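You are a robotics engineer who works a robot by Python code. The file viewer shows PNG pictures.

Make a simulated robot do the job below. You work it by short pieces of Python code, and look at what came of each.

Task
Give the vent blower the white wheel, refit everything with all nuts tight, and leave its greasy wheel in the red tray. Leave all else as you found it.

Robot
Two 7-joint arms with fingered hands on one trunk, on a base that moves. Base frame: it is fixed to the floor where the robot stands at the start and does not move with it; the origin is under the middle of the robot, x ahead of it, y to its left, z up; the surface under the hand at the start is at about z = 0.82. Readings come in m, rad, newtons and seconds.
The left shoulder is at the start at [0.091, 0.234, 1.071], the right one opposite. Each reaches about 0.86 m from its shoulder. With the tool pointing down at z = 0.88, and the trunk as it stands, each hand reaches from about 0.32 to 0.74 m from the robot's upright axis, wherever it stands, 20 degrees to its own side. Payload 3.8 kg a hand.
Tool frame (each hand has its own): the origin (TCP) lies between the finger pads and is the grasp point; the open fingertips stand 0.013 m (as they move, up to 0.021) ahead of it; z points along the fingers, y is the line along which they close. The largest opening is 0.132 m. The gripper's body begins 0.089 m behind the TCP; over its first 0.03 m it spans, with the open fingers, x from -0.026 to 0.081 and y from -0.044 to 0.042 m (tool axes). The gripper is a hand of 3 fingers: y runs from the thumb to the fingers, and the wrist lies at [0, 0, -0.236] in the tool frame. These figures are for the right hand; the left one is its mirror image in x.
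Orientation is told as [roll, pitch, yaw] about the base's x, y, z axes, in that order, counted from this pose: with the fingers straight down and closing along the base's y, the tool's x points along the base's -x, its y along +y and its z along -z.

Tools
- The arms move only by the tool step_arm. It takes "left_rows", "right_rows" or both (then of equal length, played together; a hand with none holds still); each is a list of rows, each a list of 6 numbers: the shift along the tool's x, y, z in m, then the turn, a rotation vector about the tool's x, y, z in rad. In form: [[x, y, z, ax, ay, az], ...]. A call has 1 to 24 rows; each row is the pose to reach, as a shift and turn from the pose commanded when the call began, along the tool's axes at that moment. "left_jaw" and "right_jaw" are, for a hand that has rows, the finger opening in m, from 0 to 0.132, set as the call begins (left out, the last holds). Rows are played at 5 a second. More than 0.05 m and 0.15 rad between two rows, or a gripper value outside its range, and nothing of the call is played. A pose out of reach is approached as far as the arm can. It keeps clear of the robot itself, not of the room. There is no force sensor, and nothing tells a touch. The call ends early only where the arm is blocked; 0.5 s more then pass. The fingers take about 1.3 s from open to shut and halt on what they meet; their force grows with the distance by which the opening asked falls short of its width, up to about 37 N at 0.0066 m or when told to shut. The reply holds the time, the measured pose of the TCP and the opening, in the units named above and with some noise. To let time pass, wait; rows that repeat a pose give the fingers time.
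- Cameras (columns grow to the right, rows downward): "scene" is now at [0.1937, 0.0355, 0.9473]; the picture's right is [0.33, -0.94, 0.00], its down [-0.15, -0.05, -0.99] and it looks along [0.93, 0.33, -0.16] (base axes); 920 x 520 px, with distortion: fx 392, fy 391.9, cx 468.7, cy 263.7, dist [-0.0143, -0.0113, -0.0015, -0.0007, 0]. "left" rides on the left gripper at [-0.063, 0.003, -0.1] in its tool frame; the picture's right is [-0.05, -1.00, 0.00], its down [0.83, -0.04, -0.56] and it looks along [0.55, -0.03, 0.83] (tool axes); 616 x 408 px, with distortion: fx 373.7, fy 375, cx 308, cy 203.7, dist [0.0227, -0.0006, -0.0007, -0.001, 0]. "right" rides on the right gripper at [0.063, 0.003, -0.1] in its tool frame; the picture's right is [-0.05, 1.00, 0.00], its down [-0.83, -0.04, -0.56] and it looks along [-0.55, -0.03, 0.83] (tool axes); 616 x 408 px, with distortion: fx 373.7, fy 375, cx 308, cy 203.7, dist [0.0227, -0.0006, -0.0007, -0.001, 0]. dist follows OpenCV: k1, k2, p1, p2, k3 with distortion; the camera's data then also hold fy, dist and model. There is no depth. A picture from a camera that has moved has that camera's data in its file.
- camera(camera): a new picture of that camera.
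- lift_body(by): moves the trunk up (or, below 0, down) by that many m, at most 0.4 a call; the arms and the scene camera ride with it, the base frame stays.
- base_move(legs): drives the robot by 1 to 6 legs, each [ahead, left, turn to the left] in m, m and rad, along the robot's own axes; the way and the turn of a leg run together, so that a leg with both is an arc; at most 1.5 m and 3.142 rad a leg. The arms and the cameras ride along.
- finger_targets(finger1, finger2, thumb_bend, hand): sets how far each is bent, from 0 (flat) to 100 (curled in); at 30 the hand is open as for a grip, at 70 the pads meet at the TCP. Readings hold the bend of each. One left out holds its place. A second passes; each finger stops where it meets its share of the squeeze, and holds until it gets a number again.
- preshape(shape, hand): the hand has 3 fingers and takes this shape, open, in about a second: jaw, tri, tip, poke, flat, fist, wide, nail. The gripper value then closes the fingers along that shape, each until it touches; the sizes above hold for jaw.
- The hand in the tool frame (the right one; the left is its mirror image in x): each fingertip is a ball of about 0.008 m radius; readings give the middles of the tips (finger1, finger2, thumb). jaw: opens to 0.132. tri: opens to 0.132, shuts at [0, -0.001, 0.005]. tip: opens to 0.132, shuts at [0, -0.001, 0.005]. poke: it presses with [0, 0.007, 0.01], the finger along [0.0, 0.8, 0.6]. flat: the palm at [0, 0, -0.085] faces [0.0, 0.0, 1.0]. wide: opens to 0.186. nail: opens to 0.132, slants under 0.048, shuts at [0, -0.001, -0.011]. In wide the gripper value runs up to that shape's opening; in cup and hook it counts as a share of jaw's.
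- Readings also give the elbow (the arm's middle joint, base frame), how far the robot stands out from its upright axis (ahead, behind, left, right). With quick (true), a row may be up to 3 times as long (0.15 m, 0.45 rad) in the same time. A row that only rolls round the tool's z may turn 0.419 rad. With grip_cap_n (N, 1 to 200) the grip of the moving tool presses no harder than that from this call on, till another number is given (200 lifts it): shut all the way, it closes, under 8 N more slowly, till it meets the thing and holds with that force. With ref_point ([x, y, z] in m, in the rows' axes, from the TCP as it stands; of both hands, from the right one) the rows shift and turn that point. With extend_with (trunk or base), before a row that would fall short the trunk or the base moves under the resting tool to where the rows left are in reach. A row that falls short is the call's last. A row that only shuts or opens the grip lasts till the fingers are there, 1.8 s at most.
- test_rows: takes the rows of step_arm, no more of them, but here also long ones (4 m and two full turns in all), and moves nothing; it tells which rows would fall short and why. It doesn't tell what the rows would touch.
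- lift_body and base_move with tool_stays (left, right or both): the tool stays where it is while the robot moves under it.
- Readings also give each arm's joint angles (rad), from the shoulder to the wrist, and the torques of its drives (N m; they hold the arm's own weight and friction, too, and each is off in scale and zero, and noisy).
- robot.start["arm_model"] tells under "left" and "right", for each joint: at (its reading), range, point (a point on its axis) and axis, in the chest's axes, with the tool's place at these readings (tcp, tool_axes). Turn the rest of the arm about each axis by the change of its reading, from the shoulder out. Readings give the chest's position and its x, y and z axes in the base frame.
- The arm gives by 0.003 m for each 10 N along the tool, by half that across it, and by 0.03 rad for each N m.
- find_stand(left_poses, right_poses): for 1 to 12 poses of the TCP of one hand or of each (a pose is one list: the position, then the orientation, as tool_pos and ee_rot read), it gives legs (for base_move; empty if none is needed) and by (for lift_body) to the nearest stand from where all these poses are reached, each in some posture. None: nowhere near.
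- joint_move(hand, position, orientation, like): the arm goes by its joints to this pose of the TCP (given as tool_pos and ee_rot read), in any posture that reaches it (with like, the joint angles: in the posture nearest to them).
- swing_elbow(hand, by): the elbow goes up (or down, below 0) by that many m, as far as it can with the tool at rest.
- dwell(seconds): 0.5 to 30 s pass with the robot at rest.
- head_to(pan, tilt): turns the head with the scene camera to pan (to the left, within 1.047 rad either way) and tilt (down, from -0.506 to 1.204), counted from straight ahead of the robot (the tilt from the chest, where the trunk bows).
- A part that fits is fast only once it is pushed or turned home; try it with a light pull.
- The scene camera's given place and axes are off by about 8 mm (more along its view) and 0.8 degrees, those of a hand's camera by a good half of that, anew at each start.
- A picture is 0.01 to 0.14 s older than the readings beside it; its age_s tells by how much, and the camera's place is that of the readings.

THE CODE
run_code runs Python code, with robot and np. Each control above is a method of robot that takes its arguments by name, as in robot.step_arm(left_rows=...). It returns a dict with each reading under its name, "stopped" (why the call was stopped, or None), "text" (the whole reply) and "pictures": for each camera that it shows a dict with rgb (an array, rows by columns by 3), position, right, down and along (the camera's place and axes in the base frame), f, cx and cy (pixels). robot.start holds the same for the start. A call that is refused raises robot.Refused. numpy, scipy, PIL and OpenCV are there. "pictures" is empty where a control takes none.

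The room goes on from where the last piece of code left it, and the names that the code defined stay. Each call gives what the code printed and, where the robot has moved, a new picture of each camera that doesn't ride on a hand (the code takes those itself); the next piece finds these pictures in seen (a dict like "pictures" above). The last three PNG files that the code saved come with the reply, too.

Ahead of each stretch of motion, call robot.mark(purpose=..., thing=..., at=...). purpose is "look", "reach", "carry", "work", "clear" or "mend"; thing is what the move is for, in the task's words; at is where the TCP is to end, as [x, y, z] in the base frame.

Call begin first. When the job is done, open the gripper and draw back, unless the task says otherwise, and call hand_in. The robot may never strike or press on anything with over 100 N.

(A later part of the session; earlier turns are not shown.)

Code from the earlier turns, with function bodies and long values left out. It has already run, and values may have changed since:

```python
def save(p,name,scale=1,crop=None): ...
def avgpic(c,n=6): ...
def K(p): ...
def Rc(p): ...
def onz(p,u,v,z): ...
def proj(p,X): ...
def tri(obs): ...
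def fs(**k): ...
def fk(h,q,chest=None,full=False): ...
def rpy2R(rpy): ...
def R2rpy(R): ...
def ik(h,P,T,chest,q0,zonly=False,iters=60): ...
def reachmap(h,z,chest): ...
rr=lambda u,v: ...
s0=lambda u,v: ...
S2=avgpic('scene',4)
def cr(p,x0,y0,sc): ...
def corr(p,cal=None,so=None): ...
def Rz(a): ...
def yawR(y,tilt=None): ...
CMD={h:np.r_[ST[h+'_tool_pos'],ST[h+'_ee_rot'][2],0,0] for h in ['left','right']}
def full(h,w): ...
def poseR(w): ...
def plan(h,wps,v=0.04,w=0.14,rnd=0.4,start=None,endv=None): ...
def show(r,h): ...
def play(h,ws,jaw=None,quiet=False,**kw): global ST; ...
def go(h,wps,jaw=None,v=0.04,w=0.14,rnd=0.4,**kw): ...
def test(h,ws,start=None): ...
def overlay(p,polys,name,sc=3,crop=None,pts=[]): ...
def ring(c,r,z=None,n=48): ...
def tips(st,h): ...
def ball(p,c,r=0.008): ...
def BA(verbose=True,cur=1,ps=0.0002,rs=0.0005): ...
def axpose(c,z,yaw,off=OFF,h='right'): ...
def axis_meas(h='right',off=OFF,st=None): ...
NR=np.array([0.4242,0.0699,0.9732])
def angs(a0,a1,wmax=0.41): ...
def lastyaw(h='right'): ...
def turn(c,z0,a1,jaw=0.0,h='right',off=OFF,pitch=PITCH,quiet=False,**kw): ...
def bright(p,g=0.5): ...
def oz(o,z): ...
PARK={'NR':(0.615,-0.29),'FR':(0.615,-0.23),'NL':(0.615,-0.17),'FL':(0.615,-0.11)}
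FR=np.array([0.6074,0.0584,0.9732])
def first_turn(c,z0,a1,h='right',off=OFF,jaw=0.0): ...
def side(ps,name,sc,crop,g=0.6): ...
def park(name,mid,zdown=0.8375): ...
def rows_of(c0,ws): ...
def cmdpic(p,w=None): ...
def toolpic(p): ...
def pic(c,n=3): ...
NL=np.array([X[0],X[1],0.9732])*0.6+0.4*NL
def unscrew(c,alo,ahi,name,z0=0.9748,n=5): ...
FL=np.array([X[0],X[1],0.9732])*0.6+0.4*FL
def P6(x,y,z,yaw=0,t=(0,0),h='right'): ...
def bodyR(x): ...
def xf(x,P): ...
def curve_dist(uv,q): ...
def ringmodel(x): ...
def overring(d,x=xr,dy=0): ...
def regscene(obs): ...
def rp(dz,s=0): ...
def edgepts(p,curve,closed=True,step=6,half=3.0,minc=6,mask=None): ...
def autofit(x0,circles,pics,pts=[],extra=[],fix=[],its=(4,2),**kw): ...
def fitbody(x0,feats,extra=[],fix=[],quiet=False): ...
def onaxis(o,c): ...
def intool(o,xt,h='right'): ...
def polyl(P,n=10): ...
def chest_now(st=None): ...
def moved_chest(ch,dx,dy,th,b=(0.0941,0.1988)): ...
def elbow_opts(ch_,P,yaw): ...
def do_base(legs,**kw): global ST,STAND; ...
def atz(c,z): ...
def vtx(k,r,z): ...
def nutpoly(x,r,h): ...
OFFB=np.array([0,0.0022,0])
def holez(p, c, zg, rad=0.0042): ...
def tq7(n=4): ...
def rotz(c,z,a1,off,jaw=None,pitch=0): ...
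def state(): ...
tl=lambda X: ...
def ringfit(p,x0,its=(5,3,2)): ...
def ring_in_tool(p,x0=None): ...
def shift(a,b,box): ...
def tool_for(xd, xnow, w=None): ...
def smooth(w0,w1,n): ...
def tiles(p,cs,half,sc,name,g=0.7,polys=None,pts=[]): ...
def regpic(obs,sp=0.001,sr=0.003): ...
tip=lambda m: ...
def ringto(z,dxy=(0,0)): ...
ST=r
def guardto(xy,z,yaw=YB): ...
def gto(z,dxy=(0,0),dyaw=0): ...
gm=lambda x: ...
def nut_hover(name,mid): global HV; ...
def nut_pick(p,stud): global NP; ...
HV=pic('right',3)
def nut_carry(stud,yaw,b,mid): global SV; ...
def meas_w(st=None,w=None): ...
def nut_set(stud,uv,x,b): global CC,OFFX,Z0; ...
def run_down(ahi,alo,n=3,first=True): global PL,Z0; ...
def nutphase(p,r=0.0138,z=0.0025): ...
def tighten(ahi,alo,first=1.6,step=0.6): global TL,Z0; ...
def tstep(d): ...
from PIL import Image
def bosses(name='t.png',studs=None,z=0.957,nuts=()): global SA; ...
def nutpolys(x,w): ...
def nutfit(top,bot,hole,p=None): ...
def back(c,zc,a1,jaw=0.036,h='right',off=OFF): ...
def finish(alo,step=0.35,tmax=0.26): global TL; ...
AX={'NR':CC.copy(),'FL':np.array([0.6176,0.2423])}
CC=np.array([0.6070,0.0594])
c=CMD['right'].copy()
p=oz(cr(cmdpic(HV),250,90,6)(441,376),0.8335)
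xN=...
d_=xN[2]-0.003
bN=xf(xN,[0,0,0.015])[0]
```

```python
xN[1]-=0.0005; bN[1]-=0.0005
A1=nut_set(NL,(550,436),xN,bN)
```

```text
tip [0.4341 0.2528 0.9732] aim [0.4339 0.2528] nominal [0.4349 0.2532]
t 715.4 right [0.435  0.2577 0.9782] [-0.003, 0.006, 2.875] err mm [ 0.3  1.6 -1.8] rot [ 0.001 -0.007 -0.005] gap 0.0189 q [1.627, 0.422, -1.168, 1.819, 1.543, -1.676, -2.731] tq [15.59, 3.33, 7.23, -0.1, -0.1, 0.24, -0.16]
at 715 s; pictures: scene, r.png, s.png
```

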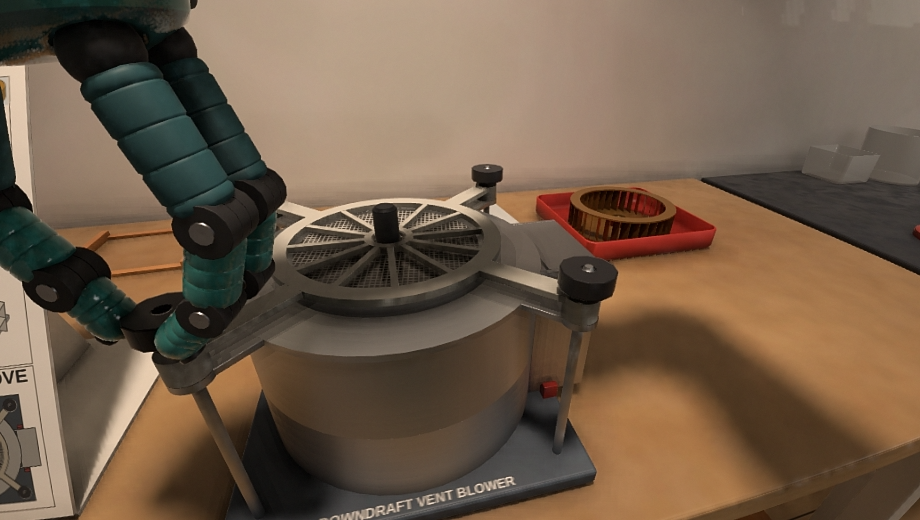

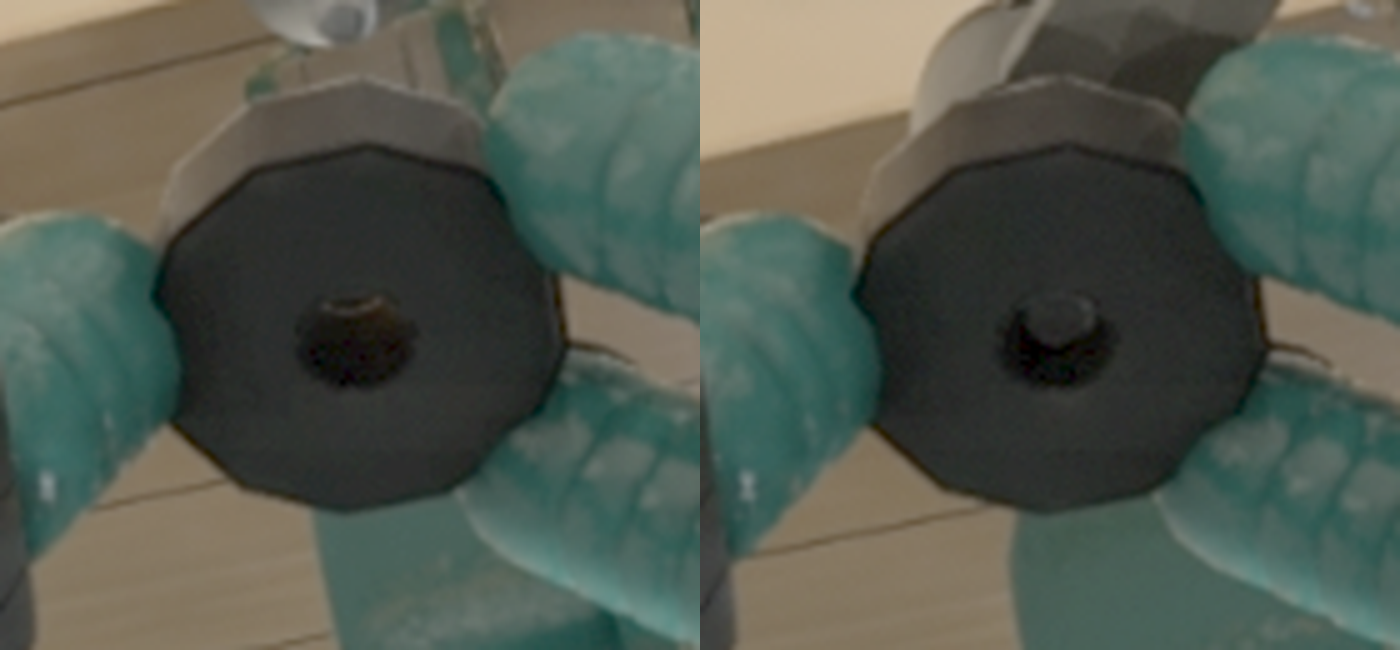

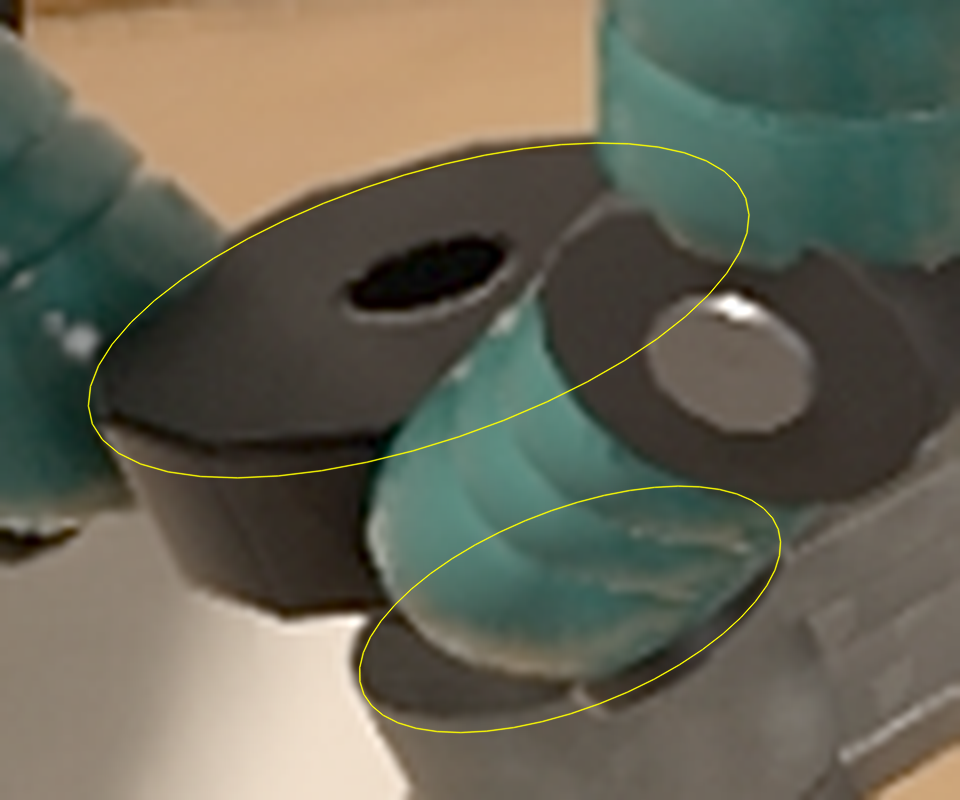

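```python
CC=np.array([0.4342,0.2533]); Z0-=0.0003
run_down(2.88,-2.85,4,first=True); state()
bosses(nuts=(FL,NR,FR,NL))
```

```text
t 719.0 right [0.4326 0.2565 0.9765] [0.003, 0.004, -2.85] err mm [-0.5 -0.1 -1.5] rot [-0.002 -0.005 -0.   ] gap 0.0194 q [1.593, 0.407, -1.141, 1.82, 1.518, -1.709, 2.995] tq [15.11, 2.9, 8.51, -0.26, -0.51, 0.44, -0.04]  
t 727.7 right [0.4335 0.2552 0.9766] [0.004, 0.004, -2.852] err mm [ 0.  -0.2 -0.9] rot [-0.003 -0.005 -0.002] gap 0.022 q [1.597, 0.41, -1.141, 1.824, 1.52, -1.709, 3.0] tq [16.63, 1.98, 9.33, -0.13, -0.13, 0.78, -0.05]  
t 736.3 right [0.4341 0.2557 0.9753] [0.004, 0.003, -2.854] err mm [ 0.6  0.3 -1.3] rot [-0.003 -0.004 -0.004] gap 0.021 q [1.593, 0.407, -1.141, 1.819, 1.518, -1.712, 3.0] tq [15.81, 1.47, 7.99, -0.16, -0.06, 0.75, -0.05]  
t 744.8 right [0.4323 0.2561 0.9748] [0.002, 0.002, -2.85] err mm [-1.2  0.7 -0.9] rot [-0.001 -0.002 -0.   ] gap 0.0196 q [1.592, 0.41, -1.152, 1.817, 1.522, -1.698, 2.991] tq [16.37, 2.28, 8.65, -0.2, 0.11, 0.61, -0.13]  
yaw cmd -2.85 lag 0.000 tq7 -0.13 gap 0.0196 z 0.9748 [16.37, 2.28, 8.65, -0.2, 0.11, 0.61, -0.13]
at 745 s; pictures: scene, r.png, t.png
```

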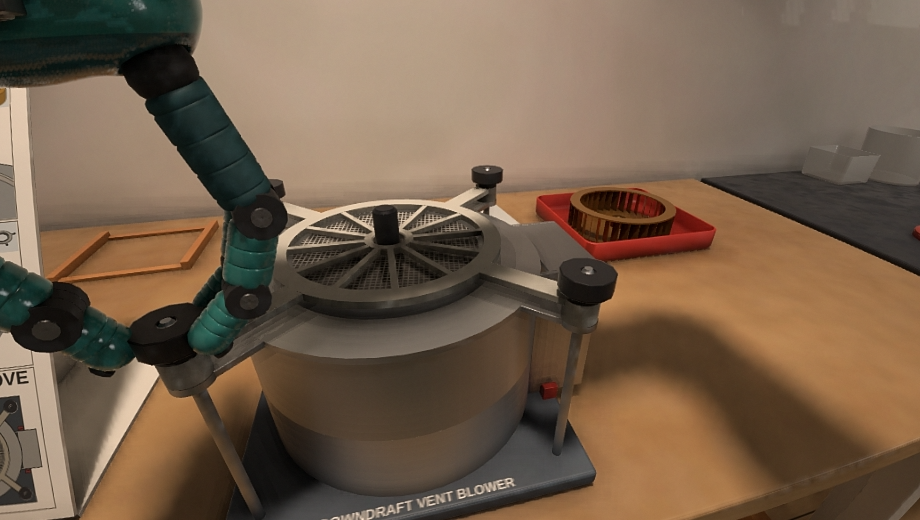

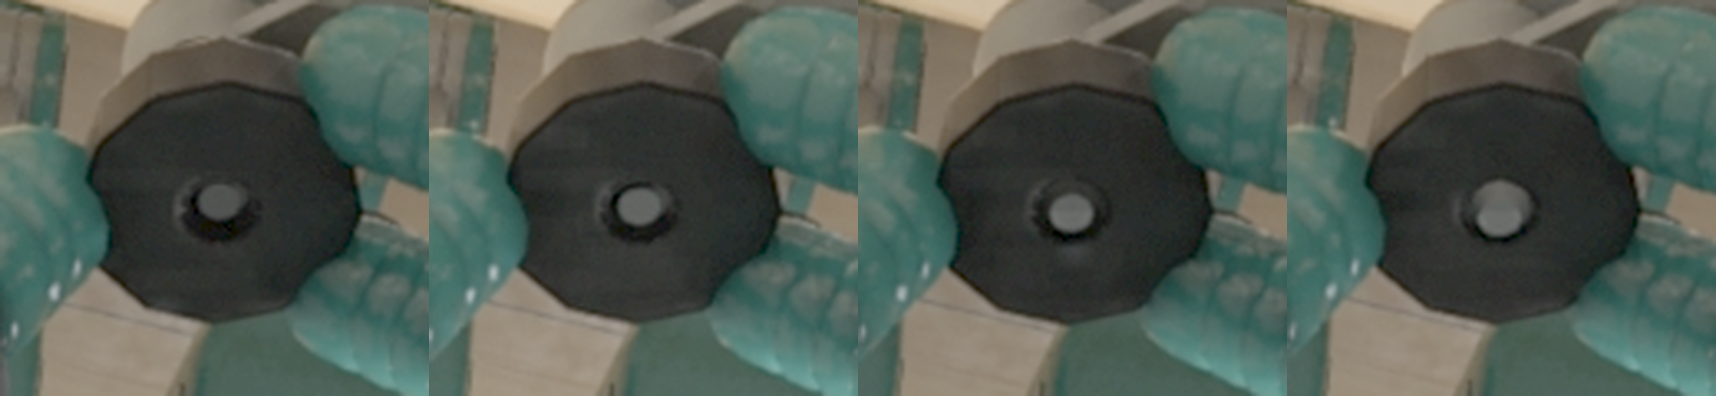

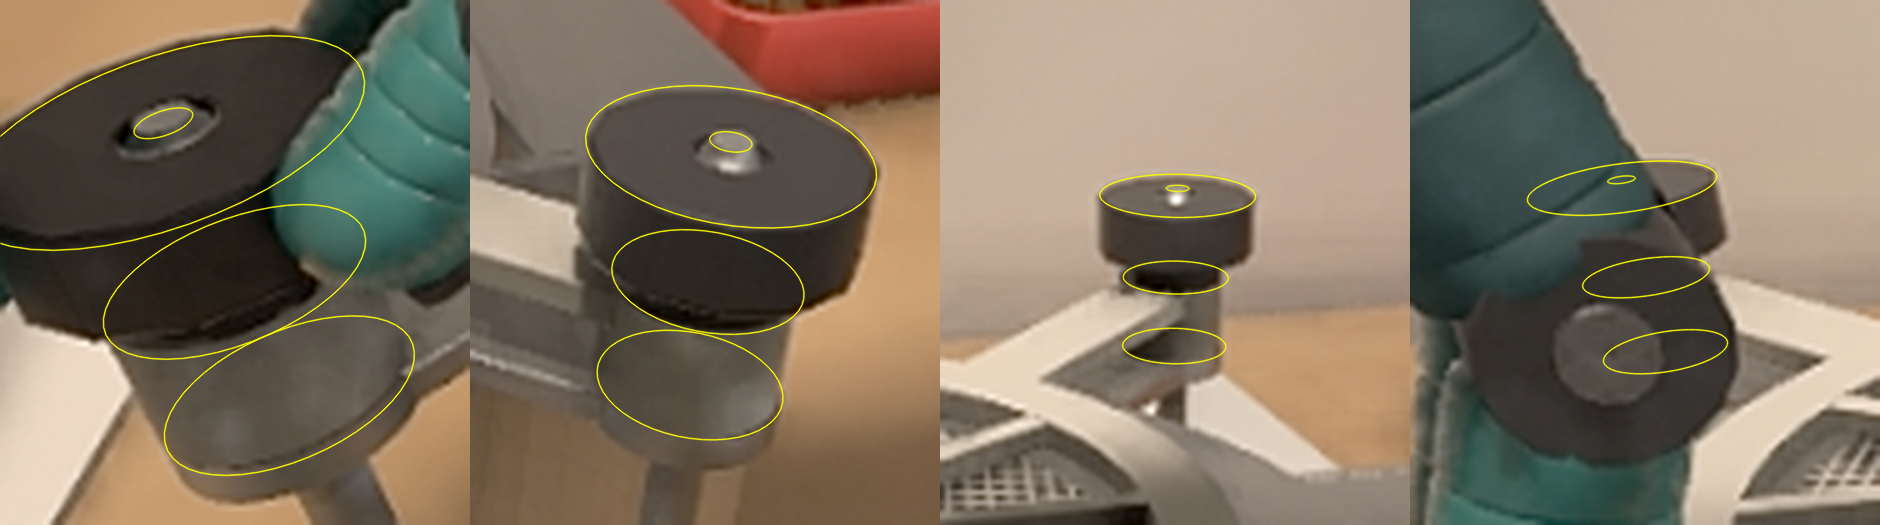

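```python
AX['NL']=CC.copy()
tighten(2.88,-2.85,first=3.0,step=0.6)
if ST['right_joint torques'][6]<0.3: finish(-2.85,0.3,tmax=0.3)
bosses(nuts=(FL,NR,FR,NL))
```

```text
yaw cmd -0.12 lag -0.002 tq7 -0.04 gap 0.0189 z 0.9740 [16.43, 0.93, 8.52, 0.47, 0.64, 0.92, -0.04]
    nut angle mod 30deg 0.345 [0.18 2.5  1.68 0.06]
yaw cmd -0.72 lag -0.005 tq7 0.04 gap 0.0190 z 0.9746 [16.66, 0.67, 9.53, -0.13, 0.12, 1.21, 0.04]
    nut angle mod 30deg 0.281 [0.3  2.52 1.44 0.04]
yaw cmd -1.32 lag 0.003 tq7 0.16 gap 0.0189 z 0.9743 [15.64, 3.01, 9.15, -0.34, -0.27, 0.73, 0.16]
    nut angle mod 30deg 0.387 [-1.49  2.56  1.15  0.39]
yaw cmd -1.62 lag 0.011 tq7 0.22 gap 0.0189 z 0.9731 [16.62, 3.82, 8.74, 0.28, 0.47, -0.4, 0.22]
    nut angle mod 30deg 0.161 [-1.47  2.77  0.97 -0.2 ]
    slip so far -0.07
yaw cmd -1.92 lag 0.013 tq7 0.37 gap 0.0193 z 0.9740 [15.27, 3.62, 8.3, -0.25, 0.45, -0.79, 0.37]
    nut angle mod 30deg 0.405 [-1.79  2.68  1.22  0.31]
    slip so far -0.08
at 756 s; pictures: scene, r.png, t.png
```

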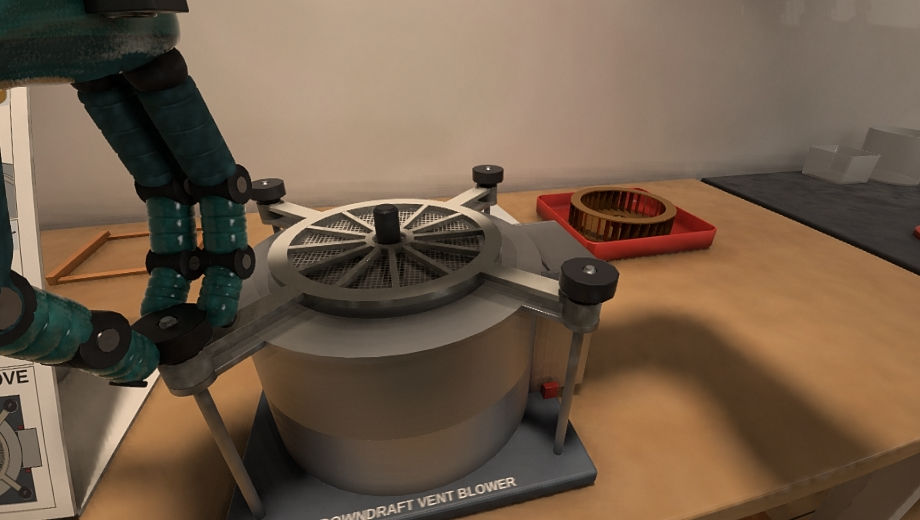

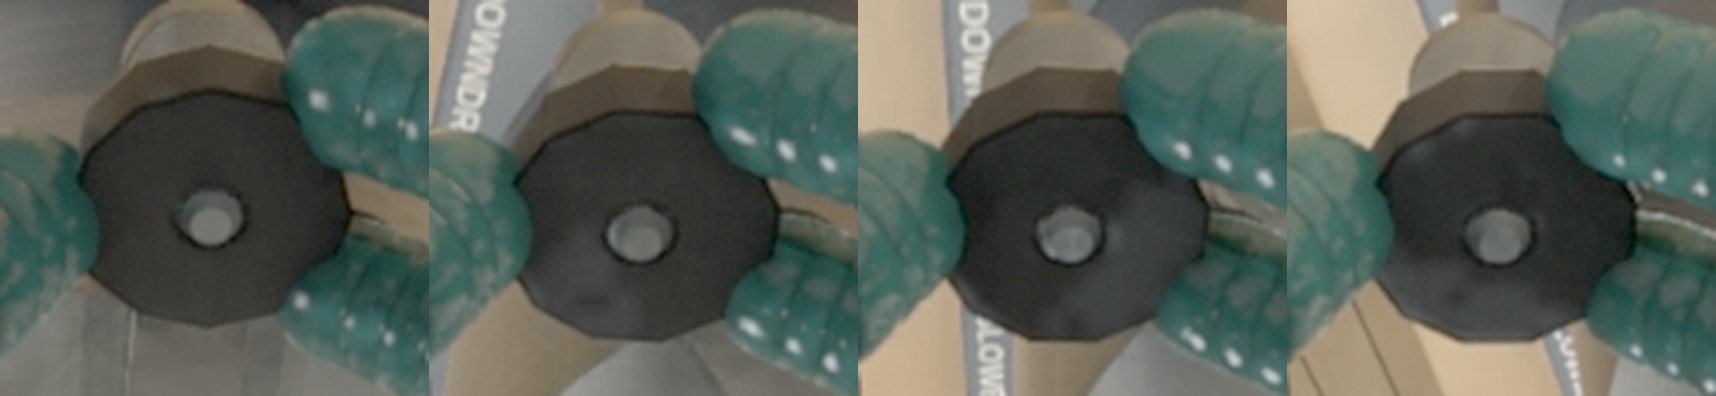

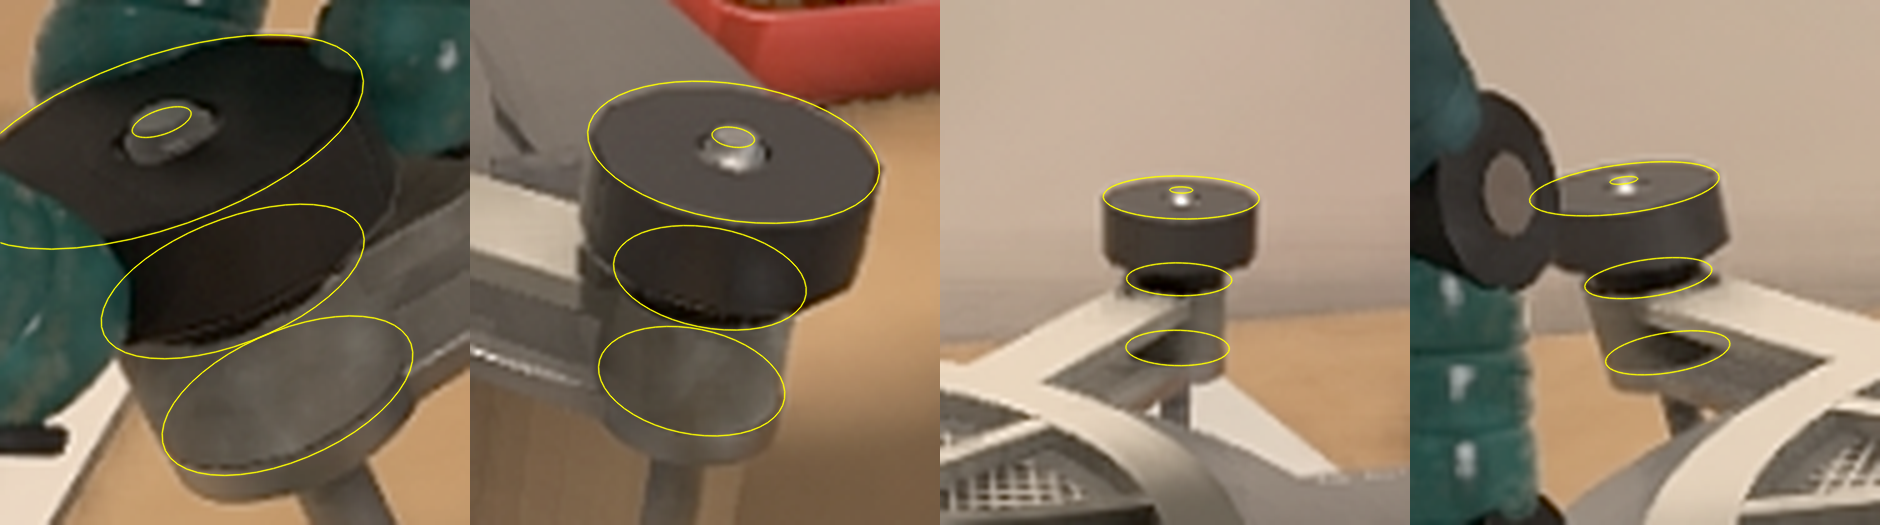

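```python
def regrip(name,yaw,mid,first=0.6):
    global CC,Z0,TL
    robot.mark(purpose='clear',thing='black nut',at=[CC[0],CC[1],0.983])
    c=CMD['right'].copy(); play('right',[c,c+[0,0,.008,0,0,0]],jaw=0.038,quiet=True)
    CC=AX[name]; Z0=0.975; c=CMD['right'].copy()
    robot.mark(purpose='reach',thing='black nut',at=[CC[0],CC[1],Z0])
    ws=plan('right',[c+[0,0,0.035,0,0,0]]+mid+[axpose(CC,1.018,yaw,OFFB),axpose(CC,0.992,yaw,OFFB)],v=0.036)+[axpose(CC,z,yaw,OFFB) for z in (0.984,0.978,Z0)]
    play('right',ws)
    robot.mark(purpose='work',thing='black nut',at=[CC[0],CC[1],Z0])
    c=CMD['right'].copy(); TL=[]
    play('right',[c],jaw=0.0,quiet=True,grip_cap_n=200)
    TL.append(pic('right',2)); ph,v=nutphase(TL[-1]); state(); print('    nut angle mod 30deg %.3f'%ph,v.round(2))
    tstep(first)
regrip('FL',-0.7,[[0.526,0.225,1.02,-1.3]],first=0.6)
if ST['right_joint torques'][6]<0.3: finish(-3.4,0.3,tmax=0.3)
bosses(nuts=(FL,NR,FR,NL))
```

```text
t 761.4 right [0.6151 0.24   0.9751] [0.002, -0.003, -0.701] err mm [-1.  -0.6 -0.3] rot [-0.    -0.004 -0.001] gap 0.0381 q [1.674, 0.319, -1.171, 1.051, 1.494, -1.644, 0.192] tq [17.95, 3.82, 6.33, 0.62, 0.03, 0.26, -0.07]  
yaw cmd -0.70 lag -0.001 tq7 -0.08 gap 0.0191 z 0.9748 [18.28, 4.74, 6.64, 0.53, -0.08, 0.33, -0.08]
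    nut angle mod 30deg 0.400 [-2.71  2.9   4.52 -0.05]
yaw cmd -1.30 lag 0.000 tq7 0.03 gap 0.0193 z 0.9748 [19.5, 5.71, 7.1, -0.79, -0.52, -0.4, 0.03]
    nut angle mod 30deg 0.388 [-1.71  3.32  2.1   0.41]
yaw cmd -1.60 lag 0.004 tq7 0.15 gap 0.0192 z 0.9741 [19.07, 6.83, 6.85, 0.05, -0.61, -0.12, 0.15]
    nut angle mod 30deg 0.127 [-1.91  3.17  2.18 -0.15]
    slip so far -0.03
yaw cmd -1.90 lag 0.005 tq7 0.23 gap 0.0192 z 0.9744 [18.69, 5.22, 6.99, -0.51, -0.19, -0.59, 0.23]
    nut angle mod 30deg 0.378 [-1.91  3.31  1.93 -0.18]
    slip so far -0.06
yaw cmd -2.20 lag 0.012 tq7 0.32 gap 0.0192 z 0.9757 [17.77, 4.73, 6.43, -0.13, 0.24, -0.97, 0.32]
    nut angle mod 30deg 0.118 [-1.52  3.35  1.01  0.31]
    slip so far -0.09
at 766 s; pictures: scene, r.png, t.png
```

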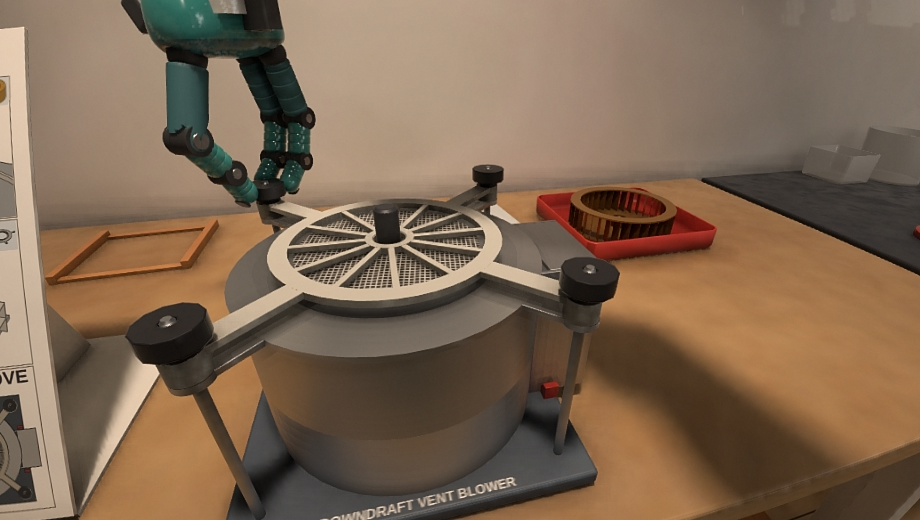

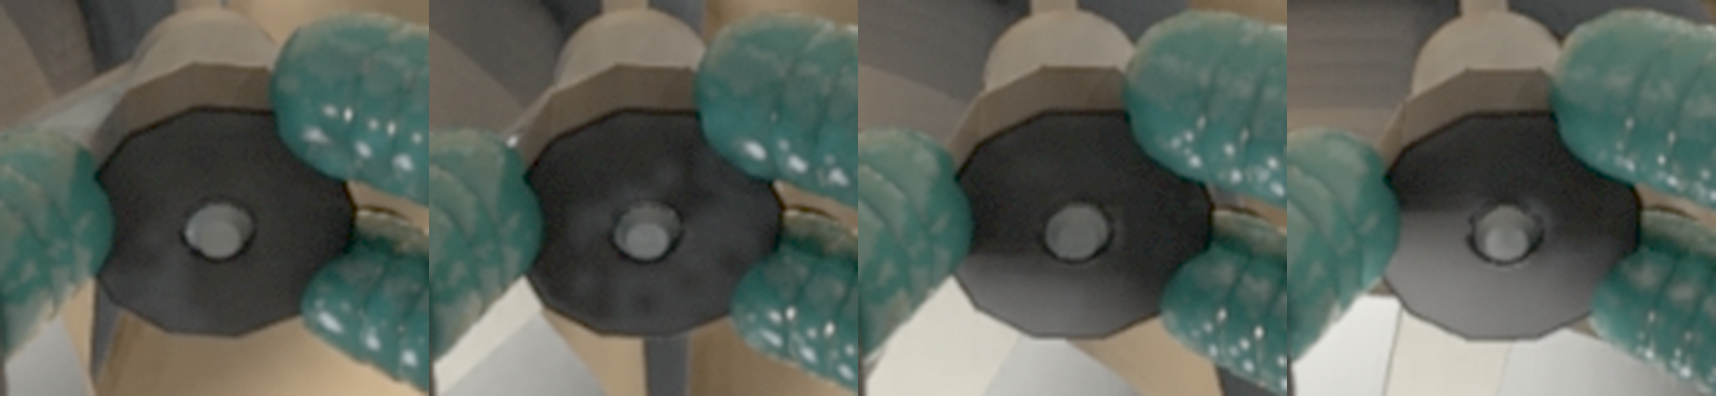

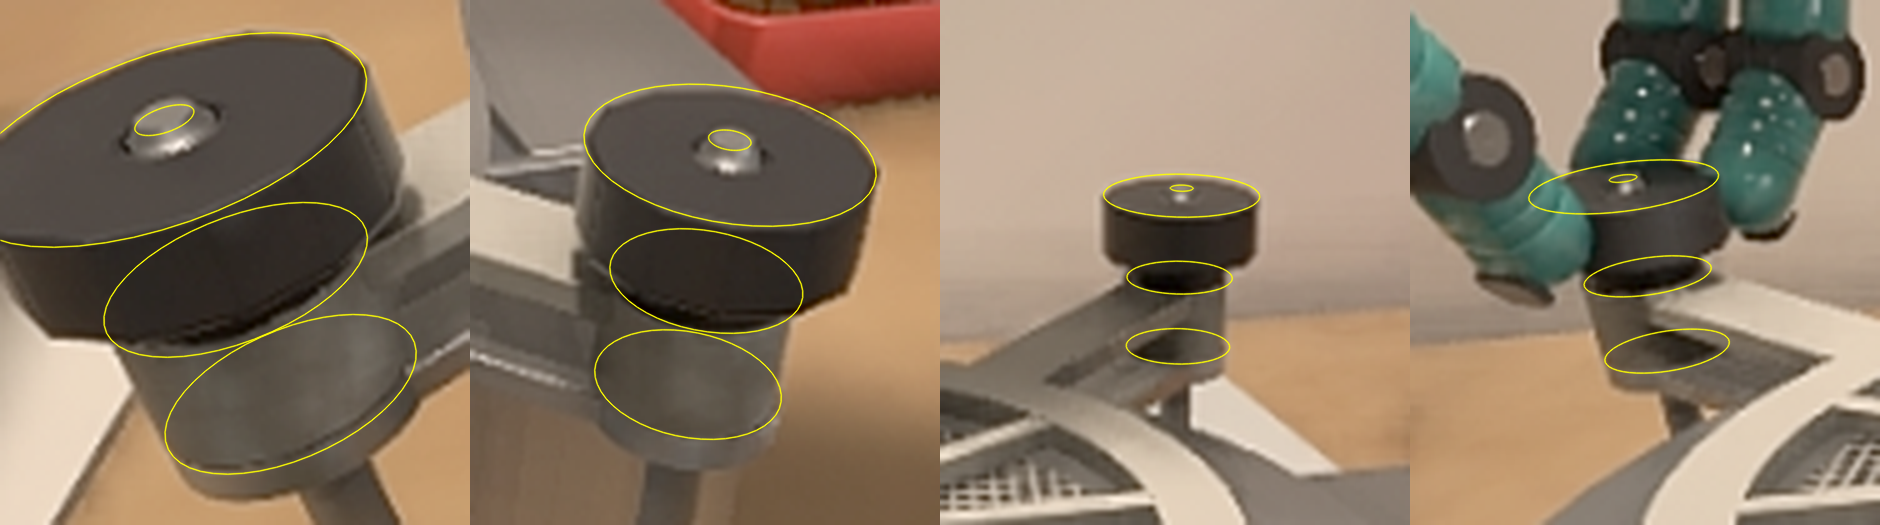

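```python
regrip('FR',-1.8,[[0.612,0.15,1.02,-2.0]],first=0.25)
side(TL[-2:],'r.png',4,(265,135,395,255),0.5)
```

```text
t 769.9 right [0.6038 0.0608 0.976 ] [0.008, -0.002, -1.799] err mm [-1.   0.9  0.6] rot [-0.004 -0.007  0.001] gap 0.0384 q [1.468, 0.806, -1.07, 1.515, 1.497, -1.689, 1.225] tq [16.8, 3.68, 7.12, -0.01, -0.02, 0.3, -0.08]  
yaw cmd -1.80 lag 0.001 tq7 -0.06 gap 0.0216 z 0.9755 [17.48, 4.52, 7.91, 0.54, 0.13, 0.35, -0.06]
    nut angle mod 30deg 0.196 [-0.84  3.17  2.36  0.1 ]
yaw cmd -2.05 lag 0.008 tq7 0.23 gap 0.0213 z 0.9740 [18.09, 5.41, 7.43, -0.29, 0.06, -0.56, 0.23]
    nut angle mod 30deg 0.186 [-2.16  3.48  2.    0.39]
at 772 s; pictures: scene, r.png
```

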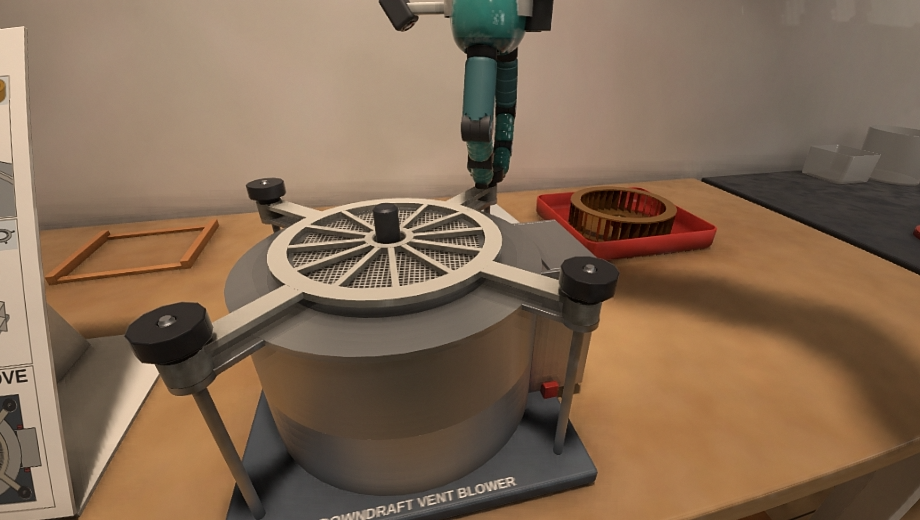

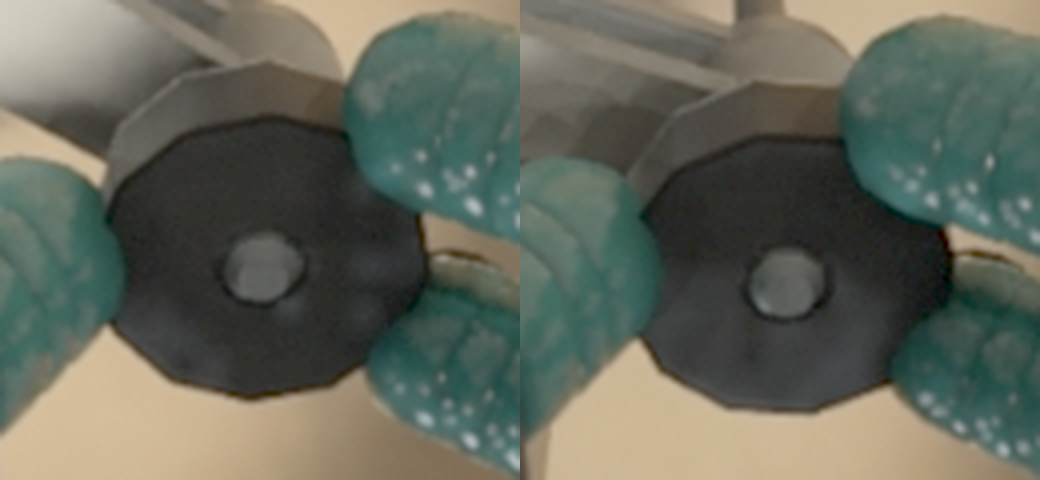

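```python
v=tstep(0.25)
if ST['right_joint torques'][6]<0.3: v=tstep(0.2)
side(TL[-3:],'r.png',4,(265,135,395,255),0.5)
```

```text
yaw cmd -2.30 lag 0.013 tq7 0.37 gap 0.0203 z 0.9755 [17.23, 5.72, 7.55, 0.51, 0.46, -1.19, 0.37]
    nut angle mod 30deg 0.067 [-2.9   3.57  1.7   0.26]
at 773 s; pictures: scene, r.png
```

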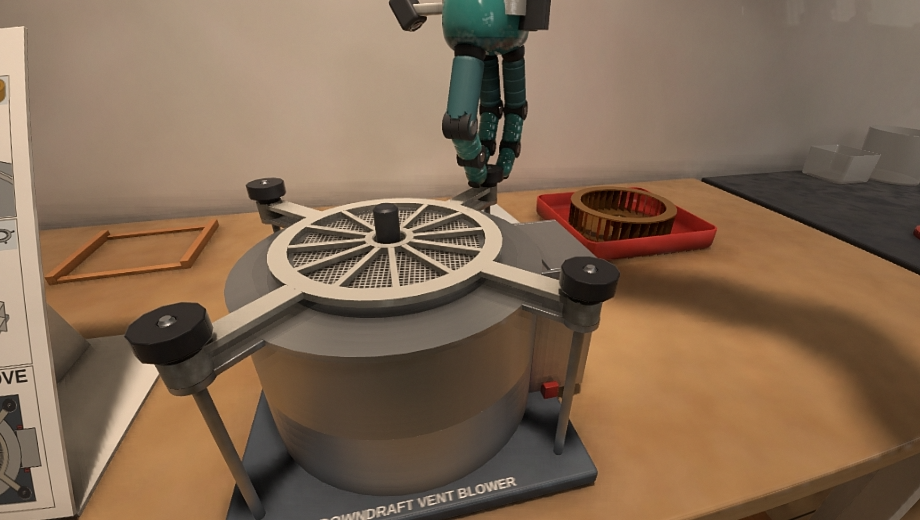

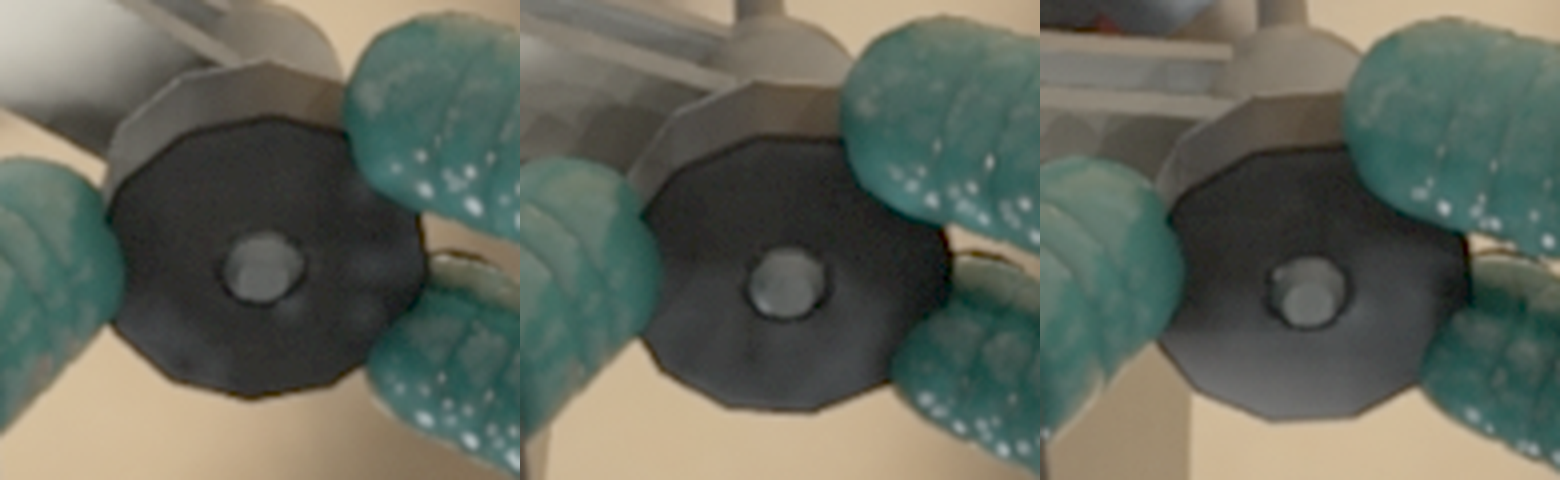

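```python
goal=[0.53,-0.10,1.12]
robot.mark(purpose='clear',thing='black nut',at=goal)
c=CMD['right'].copy(); play('right',[c,c+[0,0,.008,0,0,0]],jaw=0.045,quiet=True)
c=CMD['right'].copy()
ws=plan('right',[c+[0,0,0.06,0,0,0],goal+[-1.75]],v=0.036)
play('right',ws,jaw=0.1)
SF=pic('scene',5); RF=pic('right',4)
Image.fromarray(SF['rgb']).resize((1840,1040),Image.BICUBIC).save('s.png')
Image.fromarray(bright(RF,0.8)['rgb']).resize((1540,1020),Image.BICUBIC).save('r.png')
Image.fromarray(S2['rgb']).resize((1840,1040),Image.BICUBIC).save('t.png')
```

```text
t 776.5 right [ 0.5296 -0.0991  1.119 ] [0.007, 0.001, -1.753] err mm [-0.4  0.9 -1. ] rot [-0.    -0.007 -0.003] gap 0.0987 q [1.58, 1.356, -0.976, 1.765, 1.829, -1.847, 1.009] tq [13.26, 3.27, 6.84, -1.04, 0.07, 0.17, -0.03]
at 776 s; pictures: scene, s.png, r.png, t.png
```

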